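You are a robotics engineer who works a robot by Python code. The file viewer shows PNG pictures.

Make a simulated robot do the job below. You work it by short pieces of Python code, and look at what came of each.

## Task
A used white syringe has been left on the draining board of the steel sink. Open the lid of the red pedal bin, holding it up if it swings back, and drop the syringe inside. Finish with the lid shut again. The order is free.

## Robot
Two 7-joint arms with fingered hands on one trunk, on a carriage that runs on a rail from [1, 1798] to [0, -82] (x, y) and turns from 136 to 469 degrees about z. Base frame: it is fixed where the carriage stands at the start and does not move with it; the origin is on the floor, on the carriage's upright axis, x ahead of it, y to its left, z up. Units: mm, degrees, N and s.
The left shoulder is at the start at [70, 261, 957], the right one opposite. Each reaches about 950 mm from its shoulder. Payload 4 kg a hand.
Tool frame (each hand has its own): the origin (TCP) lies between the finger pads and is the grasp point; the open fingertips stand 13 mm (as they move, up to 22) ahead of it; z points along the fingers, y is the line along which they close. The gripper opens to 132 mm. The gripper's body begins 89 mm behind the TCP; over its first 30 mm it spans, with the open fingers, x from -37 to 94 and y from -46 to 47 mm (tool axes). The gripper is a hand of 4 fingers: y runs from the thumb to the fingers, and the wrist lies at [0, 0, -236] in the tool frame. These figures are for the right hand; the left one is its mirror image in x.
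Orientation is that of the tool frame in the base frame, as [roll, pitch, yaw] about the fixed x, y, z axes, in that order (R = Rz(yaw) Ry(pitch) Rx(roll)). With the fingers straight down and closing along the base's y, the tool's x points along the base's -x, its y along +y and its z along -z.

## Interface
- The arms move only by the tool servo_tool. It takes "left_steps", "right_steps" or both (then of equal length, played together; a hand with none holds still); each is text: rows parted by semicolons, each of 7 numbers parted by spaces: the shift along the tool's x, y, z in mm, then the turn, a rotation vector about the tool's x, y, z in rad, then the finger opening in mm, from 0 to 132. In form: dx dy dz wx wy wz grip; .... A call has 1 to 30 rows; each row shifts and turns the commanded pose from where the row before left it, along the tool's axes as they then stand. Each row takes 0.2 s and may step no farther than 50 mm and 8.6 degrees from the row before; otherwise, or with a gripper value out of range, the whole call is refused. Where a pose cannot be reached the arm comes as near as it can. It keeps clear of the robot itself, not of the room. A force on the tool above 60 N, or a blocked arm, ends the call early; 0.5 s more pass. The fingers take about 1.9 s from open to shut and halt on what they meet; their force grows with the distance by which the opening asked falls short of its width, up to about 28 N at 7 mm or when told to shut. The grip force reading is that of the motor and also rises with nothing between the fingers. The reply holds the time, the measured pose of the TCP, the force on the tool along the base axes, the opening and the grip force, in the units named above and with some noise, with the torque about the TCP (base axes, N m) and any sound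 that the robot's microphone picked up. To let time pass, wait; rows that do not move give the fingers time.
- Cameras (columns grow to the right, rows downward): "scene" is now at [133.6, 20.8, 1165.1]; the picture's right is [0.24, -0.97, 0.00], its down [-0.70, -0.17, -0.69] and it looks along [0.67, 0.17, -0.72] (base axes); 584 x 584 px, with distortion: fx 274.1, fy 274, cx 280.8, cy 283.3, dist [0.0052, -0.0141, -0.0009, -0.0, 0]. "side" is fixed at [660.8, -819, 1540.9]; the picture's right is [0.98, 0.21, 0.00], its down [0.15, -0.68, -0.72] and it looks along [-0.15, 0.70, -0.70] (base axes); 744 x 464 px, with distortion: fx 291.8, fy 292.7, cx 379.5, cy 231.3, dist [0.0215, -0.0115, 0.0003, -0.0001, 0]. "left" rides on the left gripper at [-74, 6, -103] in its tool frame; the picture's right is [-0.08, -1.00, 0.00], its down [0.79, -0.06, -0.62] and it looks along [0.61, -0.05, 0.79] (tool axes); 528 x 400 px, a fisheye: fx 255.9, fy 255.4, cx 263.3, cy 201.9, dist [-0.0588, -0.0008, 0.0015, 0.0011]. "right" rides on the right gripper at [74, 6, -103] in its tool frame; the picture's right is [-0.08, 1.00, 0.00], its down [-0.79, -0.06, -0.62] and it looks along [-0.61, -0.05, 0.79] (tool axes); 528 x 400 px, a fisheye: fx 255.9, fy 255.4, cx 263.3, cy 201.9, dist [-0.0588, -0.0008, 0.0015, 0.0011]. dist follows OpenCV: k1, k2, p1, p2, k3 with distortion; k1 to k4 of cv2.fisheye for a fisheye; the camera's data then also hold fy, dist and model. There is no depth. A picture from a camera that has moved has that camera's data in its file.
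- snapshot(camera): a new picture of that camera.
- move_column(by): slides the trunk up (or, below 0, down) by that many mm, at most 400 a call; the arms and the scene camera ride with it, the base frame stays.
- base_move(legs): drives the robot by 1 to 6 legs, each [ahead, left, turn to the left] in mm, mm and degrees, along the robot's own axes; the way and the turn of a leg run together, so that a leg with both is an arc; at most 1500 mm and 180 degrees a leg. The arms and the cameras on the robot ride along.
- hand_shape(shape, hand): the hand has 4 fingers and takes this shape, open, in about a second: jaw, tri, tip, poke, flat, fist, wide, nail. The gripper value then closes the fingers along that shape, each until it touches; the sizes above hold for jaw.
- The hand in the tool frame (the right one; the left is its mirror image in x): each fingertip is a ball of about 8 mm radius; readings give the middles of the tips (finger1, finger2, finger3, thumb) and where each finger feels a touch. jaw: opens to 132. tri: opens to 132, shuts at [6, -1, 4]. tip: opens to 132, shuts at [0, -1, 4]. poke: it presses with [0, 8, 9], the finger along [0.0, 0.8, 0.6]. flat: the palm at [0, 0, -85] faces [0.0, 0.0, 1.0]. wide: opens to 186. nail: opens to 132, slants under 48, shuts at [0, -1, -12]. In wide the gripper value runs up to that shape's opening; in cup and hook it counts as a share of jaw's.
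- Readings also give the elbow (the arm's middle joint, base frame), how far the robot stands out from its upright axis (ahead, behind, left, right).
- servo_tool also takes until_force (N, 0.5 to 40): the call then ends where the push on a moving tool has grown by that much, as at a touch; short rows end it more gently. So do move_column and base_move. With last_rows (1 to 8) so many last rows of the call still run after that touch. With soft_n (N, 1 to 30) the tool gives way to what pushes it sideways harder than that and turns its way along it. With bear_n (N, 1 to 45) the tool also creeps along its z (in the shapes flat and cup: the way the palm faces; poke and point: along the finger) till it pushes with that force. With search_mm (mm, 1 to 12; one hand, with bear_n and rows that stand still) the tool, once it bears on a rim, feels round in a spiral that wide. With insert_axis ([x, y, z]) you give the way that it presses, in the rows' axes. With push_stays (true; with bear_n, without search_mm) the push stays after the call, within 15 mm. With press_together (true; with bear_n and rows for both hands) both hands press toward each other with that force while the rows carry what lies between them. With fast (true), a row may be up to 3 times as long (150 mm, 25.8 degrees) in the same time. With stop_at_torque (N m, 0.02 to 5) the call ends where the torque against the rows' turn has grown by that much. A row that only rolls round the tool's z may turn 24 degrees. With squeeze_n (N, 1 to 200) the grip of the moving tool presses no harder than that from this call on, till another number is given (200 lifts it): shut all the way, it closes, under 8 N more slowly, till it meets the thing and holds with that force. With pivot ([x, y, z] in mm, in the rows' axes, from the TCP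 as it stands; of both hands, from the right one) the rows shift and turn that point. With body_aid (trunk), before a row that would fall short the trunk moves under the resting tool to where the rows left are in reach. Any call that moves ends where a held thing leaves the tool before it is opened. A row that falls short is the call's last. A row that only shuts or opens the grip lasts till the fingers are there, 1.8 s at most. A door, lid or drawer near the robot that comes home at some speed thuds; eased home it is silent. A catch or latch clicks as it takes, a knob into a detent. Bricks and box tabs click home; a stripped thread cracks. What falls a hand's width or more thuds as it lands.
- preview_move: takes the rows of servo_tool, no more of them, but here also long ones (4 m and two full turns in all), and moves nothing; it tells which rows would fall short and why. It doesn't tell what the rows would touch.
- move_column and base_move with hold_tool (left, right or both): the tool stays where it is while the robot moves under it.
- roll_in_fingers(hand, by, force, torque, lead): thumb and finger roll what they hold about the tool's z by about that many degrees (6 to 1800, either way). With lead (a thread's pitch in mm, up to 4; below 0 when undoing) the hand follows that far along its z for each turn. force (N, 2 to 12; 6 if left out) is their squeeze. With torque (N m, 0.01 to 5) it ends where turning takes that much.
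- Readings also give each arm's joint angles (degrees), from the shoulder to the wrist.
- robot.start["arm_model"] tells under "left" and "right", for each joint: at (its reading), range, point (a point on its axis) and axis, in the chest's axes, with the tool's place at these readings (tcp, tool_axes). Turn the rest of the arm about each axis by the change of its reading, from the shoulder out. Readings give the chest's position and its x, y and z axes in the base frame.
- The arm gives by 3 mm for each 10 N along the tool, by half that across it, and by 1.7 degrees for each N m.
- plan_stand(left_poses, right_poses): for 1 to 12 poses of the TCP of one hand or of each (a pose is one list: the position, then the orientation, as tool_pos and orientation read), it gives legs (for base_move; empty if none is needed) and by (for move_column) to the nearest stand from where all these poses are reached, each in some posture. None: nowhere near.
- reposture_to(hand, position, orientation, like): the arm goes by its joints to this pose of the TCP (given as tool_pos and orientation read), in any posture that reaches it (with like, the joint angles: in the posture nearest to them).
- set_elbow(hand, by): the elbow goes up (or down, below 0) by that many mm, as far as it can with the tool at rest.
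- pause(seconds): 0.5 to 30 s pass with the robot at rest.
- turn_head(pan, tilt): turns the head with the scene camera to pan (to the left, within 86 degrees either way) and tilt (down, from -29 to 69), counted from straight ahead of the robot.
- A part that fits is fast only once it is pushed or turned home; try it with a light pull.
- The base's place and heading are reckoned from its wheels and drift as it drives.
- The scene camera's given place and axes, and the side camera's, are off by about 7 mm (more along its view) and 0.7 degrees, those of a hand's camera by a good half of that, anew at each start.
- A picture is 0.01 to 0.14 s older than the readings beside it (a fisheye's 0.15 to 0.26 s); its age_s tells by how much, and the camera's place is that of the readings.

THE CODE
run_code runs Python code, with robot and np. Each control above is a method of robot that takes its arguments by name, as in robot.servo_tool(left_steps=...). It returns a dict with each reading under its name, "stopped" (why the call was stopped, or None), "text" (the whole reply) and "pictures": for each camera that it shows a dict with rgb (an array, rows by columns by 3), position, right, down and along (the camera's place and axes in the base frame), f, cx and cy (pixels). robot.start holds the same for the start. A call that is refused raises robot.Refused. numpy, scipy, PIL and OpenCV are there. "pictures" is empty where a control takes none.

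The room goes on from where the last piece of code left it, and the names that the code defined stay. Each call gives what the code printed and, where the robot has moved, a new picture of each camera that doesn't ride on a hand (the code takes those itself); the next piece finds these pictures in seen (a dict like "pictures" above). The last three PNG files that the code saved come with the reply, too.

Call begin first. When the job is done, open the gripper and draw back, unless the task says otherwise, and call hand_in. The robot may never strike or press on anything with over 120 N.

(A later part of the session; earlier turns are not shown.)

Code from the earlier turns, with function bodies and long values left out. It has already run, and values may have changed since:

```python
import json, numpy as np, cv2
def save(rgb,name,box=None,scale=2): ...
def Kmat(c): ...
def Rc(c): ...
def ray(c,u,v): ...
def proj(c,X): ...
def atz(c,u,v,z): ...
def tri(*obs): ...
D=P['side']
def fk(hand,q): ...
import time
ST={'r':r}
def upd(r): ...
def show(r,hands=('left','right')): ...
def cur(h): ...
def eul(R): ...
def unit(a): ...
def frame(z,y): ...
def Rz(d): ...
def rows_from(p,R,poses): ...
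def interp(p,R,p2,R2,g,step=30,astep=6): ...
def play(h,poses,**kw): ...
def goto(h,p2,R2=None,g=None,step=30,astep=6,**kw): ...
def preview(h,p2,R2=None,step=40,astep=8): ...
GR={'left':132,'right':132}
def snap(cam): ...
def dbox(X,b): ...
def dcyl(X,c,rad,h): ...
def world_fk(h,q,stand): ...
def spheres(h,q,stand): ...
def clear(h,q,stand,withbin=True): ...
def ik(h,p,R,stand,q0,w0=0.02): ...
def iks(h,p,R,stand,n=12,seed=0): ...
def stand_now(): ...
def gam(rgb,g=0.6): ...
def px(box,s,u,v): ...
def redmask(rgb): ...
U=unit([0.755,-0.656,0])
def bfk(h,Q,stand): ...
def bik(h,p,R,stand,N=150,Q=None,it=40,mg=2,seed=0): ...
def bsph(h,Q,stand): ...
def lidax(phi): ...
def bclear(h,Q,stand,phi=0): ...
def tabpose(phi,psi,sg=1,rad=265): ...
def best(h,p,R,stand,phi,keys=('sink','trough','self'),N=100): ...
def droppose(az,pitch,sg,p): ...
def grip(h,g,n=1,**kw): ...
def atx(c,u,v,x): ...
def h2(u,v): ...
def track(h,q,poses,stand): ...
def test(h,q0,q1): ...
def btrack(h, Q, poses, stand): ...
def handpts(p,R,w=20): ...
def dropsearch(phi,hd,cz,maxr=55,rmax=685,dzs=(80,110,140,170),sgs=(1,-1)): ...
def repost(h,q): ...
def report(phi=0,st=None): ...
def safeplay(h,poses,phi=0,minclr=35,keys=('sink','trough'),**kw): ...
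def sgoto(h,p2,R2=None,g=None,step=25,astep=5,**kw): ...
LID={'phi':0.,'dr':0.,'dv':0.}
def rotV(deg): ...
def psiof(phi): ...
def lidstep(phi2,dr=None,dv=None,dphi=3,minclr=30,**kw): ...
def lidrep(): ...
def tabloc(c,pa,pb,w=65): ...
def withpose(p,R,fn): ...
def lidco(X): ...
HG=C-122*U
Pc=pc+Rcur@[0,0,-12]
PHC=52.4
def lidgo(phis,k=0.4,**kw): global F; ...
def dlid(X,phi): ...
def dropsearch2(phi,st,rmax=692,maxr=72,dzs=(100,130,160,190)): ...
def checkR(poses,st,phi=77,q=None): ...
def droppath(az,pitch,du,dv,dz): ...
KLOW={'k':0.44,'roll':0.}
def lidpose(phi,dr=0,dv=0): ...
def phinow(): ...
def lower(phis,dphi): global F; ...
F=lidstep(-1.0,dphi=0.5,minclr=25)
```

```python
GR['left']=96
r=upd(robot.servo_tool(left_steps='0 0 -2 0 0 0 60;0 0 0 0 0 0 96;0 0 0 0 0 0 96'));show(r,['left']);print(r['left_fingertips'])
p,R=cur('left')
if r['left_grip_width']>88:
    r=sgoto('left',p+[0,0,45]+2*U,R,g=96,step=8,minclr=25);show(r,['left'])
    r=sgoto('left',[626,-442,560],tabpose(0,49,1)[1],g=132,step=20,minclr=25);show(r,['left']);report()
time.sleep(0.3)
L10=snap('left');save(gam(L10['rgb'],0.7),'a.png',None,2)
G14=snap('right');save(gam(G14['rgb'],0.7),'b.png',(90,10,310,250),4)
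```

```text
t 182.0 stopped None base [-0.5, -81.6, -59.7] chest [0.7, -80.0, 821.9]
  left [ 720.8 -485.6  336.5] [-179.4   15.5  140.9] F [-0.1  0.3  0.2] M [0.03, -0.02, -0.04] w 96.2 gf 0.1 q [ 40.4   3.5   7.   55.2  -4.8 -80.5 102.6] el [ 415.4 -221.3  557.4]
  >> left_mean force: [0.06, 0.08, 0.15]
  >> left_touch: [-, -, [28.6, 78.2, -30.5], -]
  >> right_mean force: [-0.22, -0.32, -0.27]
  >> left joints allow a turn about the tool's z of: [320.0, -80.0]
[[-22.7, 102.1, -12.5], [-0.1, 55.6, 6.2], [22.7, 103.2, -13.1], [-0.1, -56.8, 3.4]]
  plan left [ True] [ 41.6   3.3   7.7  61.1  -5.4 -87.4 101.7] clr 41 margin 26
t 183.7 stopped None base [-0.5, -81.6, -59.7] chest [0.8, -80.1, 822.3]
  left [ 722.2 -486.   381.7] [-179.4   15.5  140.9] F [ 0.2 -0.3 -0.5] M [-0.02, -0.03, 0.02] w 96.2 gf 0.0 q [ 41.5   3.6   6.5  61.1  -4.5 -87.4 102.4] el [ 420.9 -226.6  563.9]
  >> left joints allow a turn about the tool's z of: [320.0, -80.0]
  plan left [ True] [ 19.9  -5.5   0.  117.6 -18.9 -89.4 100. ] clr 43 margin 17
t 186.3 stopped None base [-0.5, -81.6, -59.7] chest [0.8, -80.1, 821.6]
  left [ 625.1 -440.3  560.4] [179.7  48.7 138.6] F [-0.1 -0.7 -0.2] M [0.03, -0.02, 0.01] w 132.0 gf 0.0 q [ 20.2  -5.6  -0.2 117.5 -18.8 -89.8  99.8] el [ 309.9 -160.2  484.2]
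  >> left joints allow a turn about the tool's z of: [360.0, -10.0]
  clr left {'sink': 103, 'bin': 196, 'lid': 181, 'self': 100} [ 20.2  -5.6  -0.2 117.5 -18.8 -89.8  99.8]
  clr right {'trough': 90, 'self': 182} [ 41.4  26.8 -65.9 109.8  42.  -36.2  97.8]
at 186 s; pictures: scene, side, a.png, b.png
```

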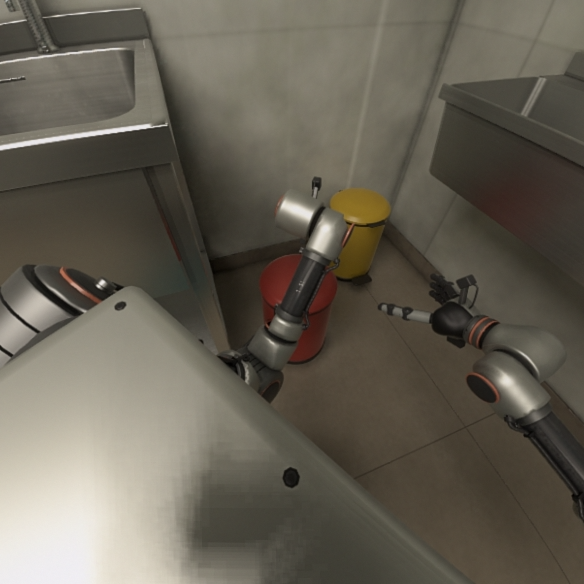

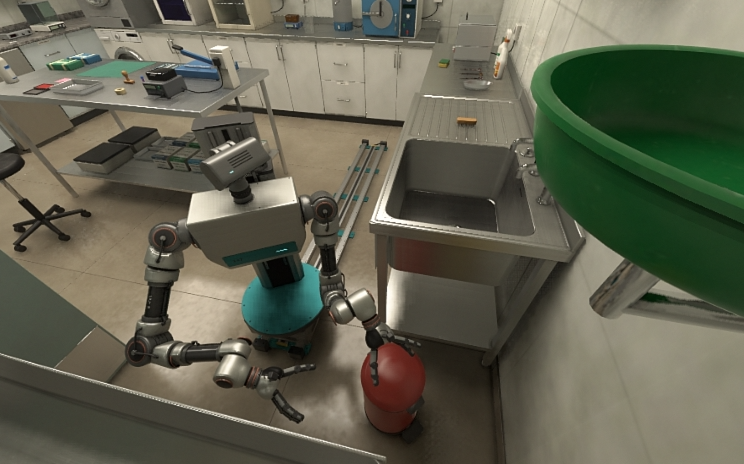

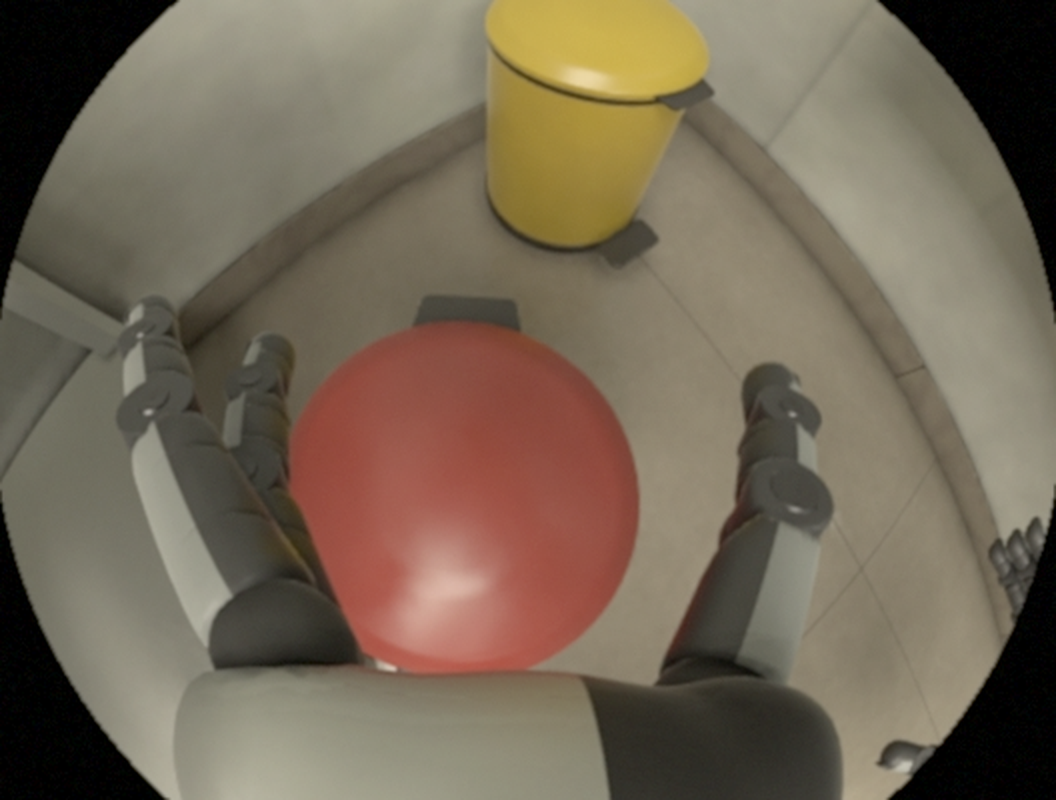

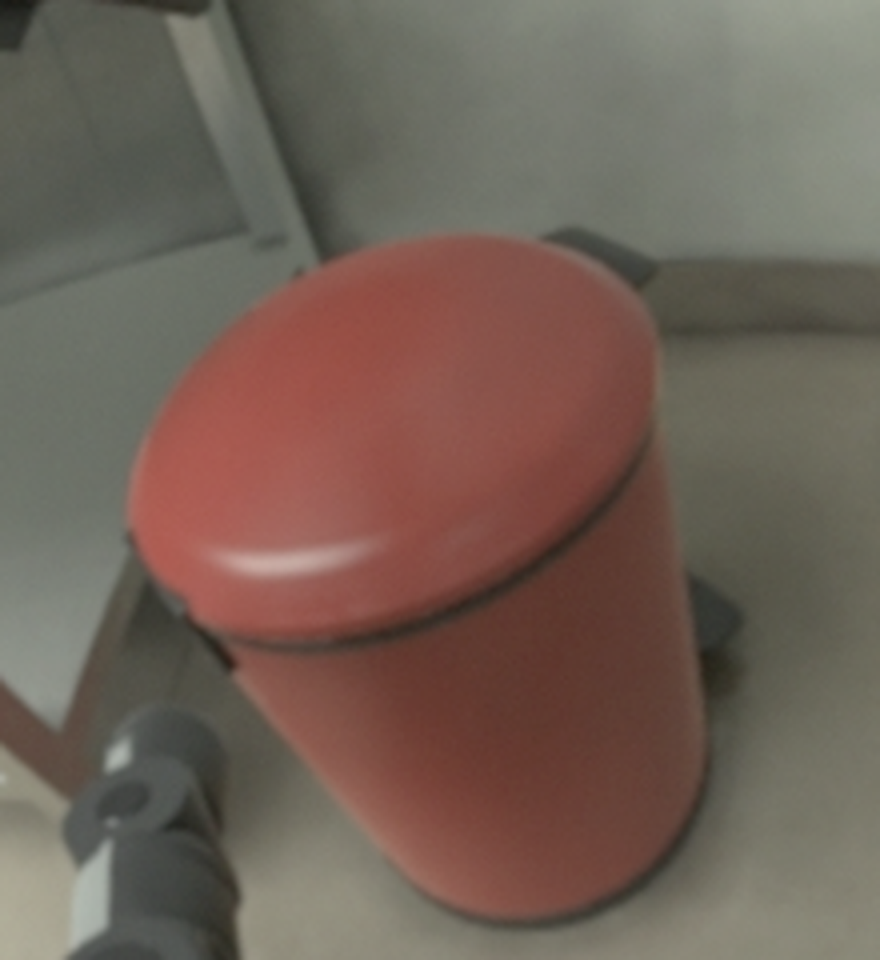

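```python
st=stand_now();m=999
for dz in range(0,401,25):
    for h in('left','right'):
        o=bclear(h,ST['r'][h+'_joint angles'],(st[0],st[1],st[2],st[3]+dz));m=min(m,o['sink'].min(),o['trough'].min())
print('least clearance',m)
r=sgoto('right',cur('right')[0]+[-40,50,0],step=20)
r=upd(robot.move_column(by=400));show(r);report()
print('tab corners now',atz(L10,*h2(423,295),356),atz(L10,*h2(517,299),356))
D2=snap('side')
save(np.vstack([np.hstack([D['rgb'][330:450,340:450],D2['rgb'][330:450,340:450]]),np.hstack([D['rgb'][40:160,405:515],D2['rgb'][40:160,405:515]])]),'a.png',None,5)
```

```text
least clearance 87.1891010177178
  plan right [ True] [ 33.7  29.8 -64.9 120.6  32.5 -40.1 102.8] clr 103 margin 23
t 192.9 stopped None base [-0.5, -81.6, -59.7] chest [-0.7, -79.6, 1222.2]
  left [ 625.1 -441.3  959.1] [179.7  48.7 138.6] F [0.1 0.3 0.1] M [0.0, -0.02, 0.01] w 132.0 gf 0.0 q [ 20.1  -5.4  -0.2 117.5 -18.6 -89.7  99.9] el [ 309.2 -160.2  885.1]
  right [ 319.1 -510.6  921. ] [-179.7  -65.1    5.1] F [0.1 0.8 0.3] M [0.03, 0.0, 0.0] w 131.6 gf 0.0 q [ 33.5  30.  -64.6 120.5  32.5 -40.1 102.8] el [-230.7 -524.5  946.1]
  clr left {'sink': 103, 'self': 101} [ 20.1  -5.4  -0.2 117.5 -18.6 -89.7  99.9]
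  clr right {'trough': 149, 'self': 192} [ 33.5  30.  -64.6 120.5  32.5 -40.1 102.8]
tab corners now [ 747.5 -460.1  356. ] [ 704.9 -509.7  356. ]
at 193 s; pictures: scene, side, a.png
```

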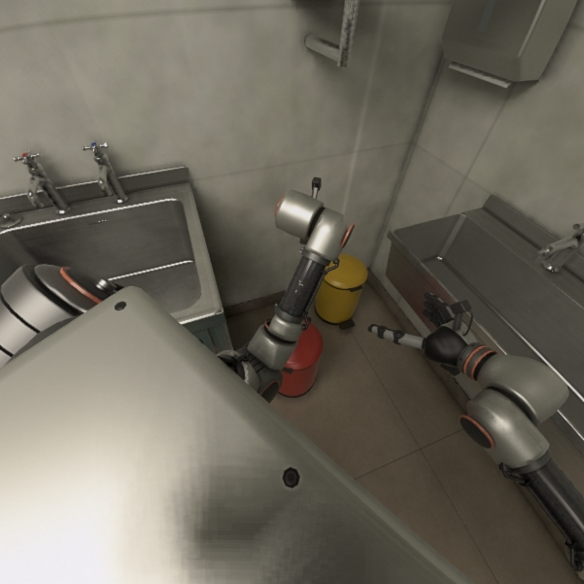

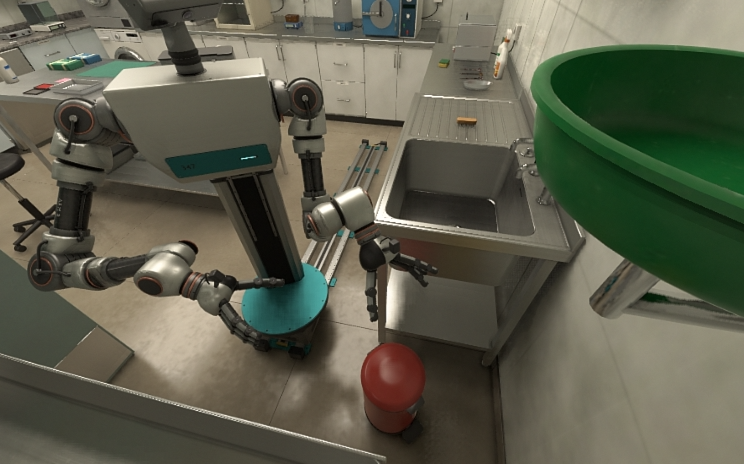

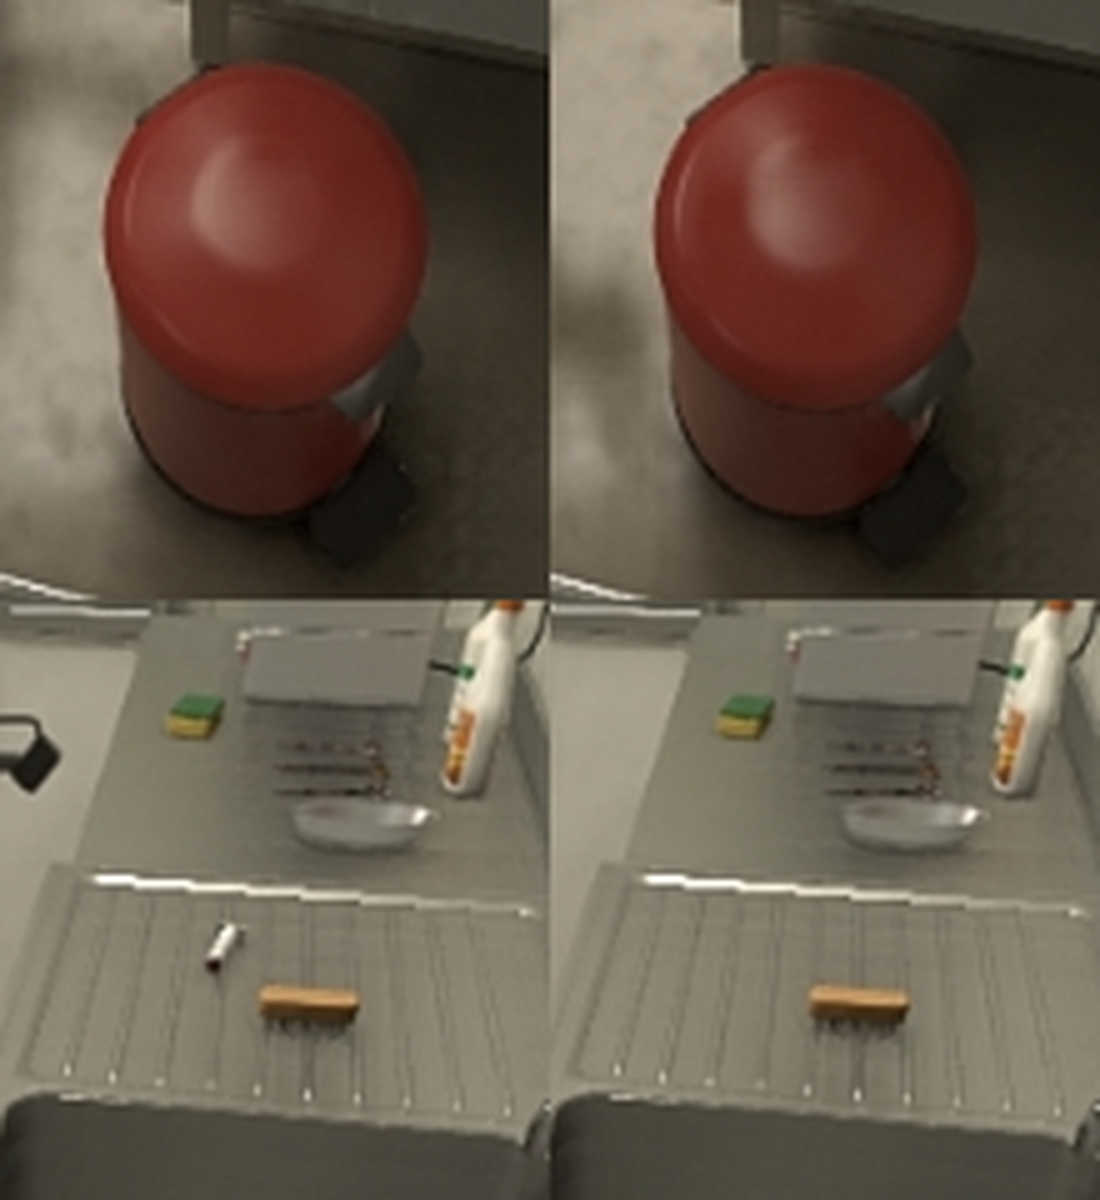

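Request:
hand_in()

```text
Handed in.
```

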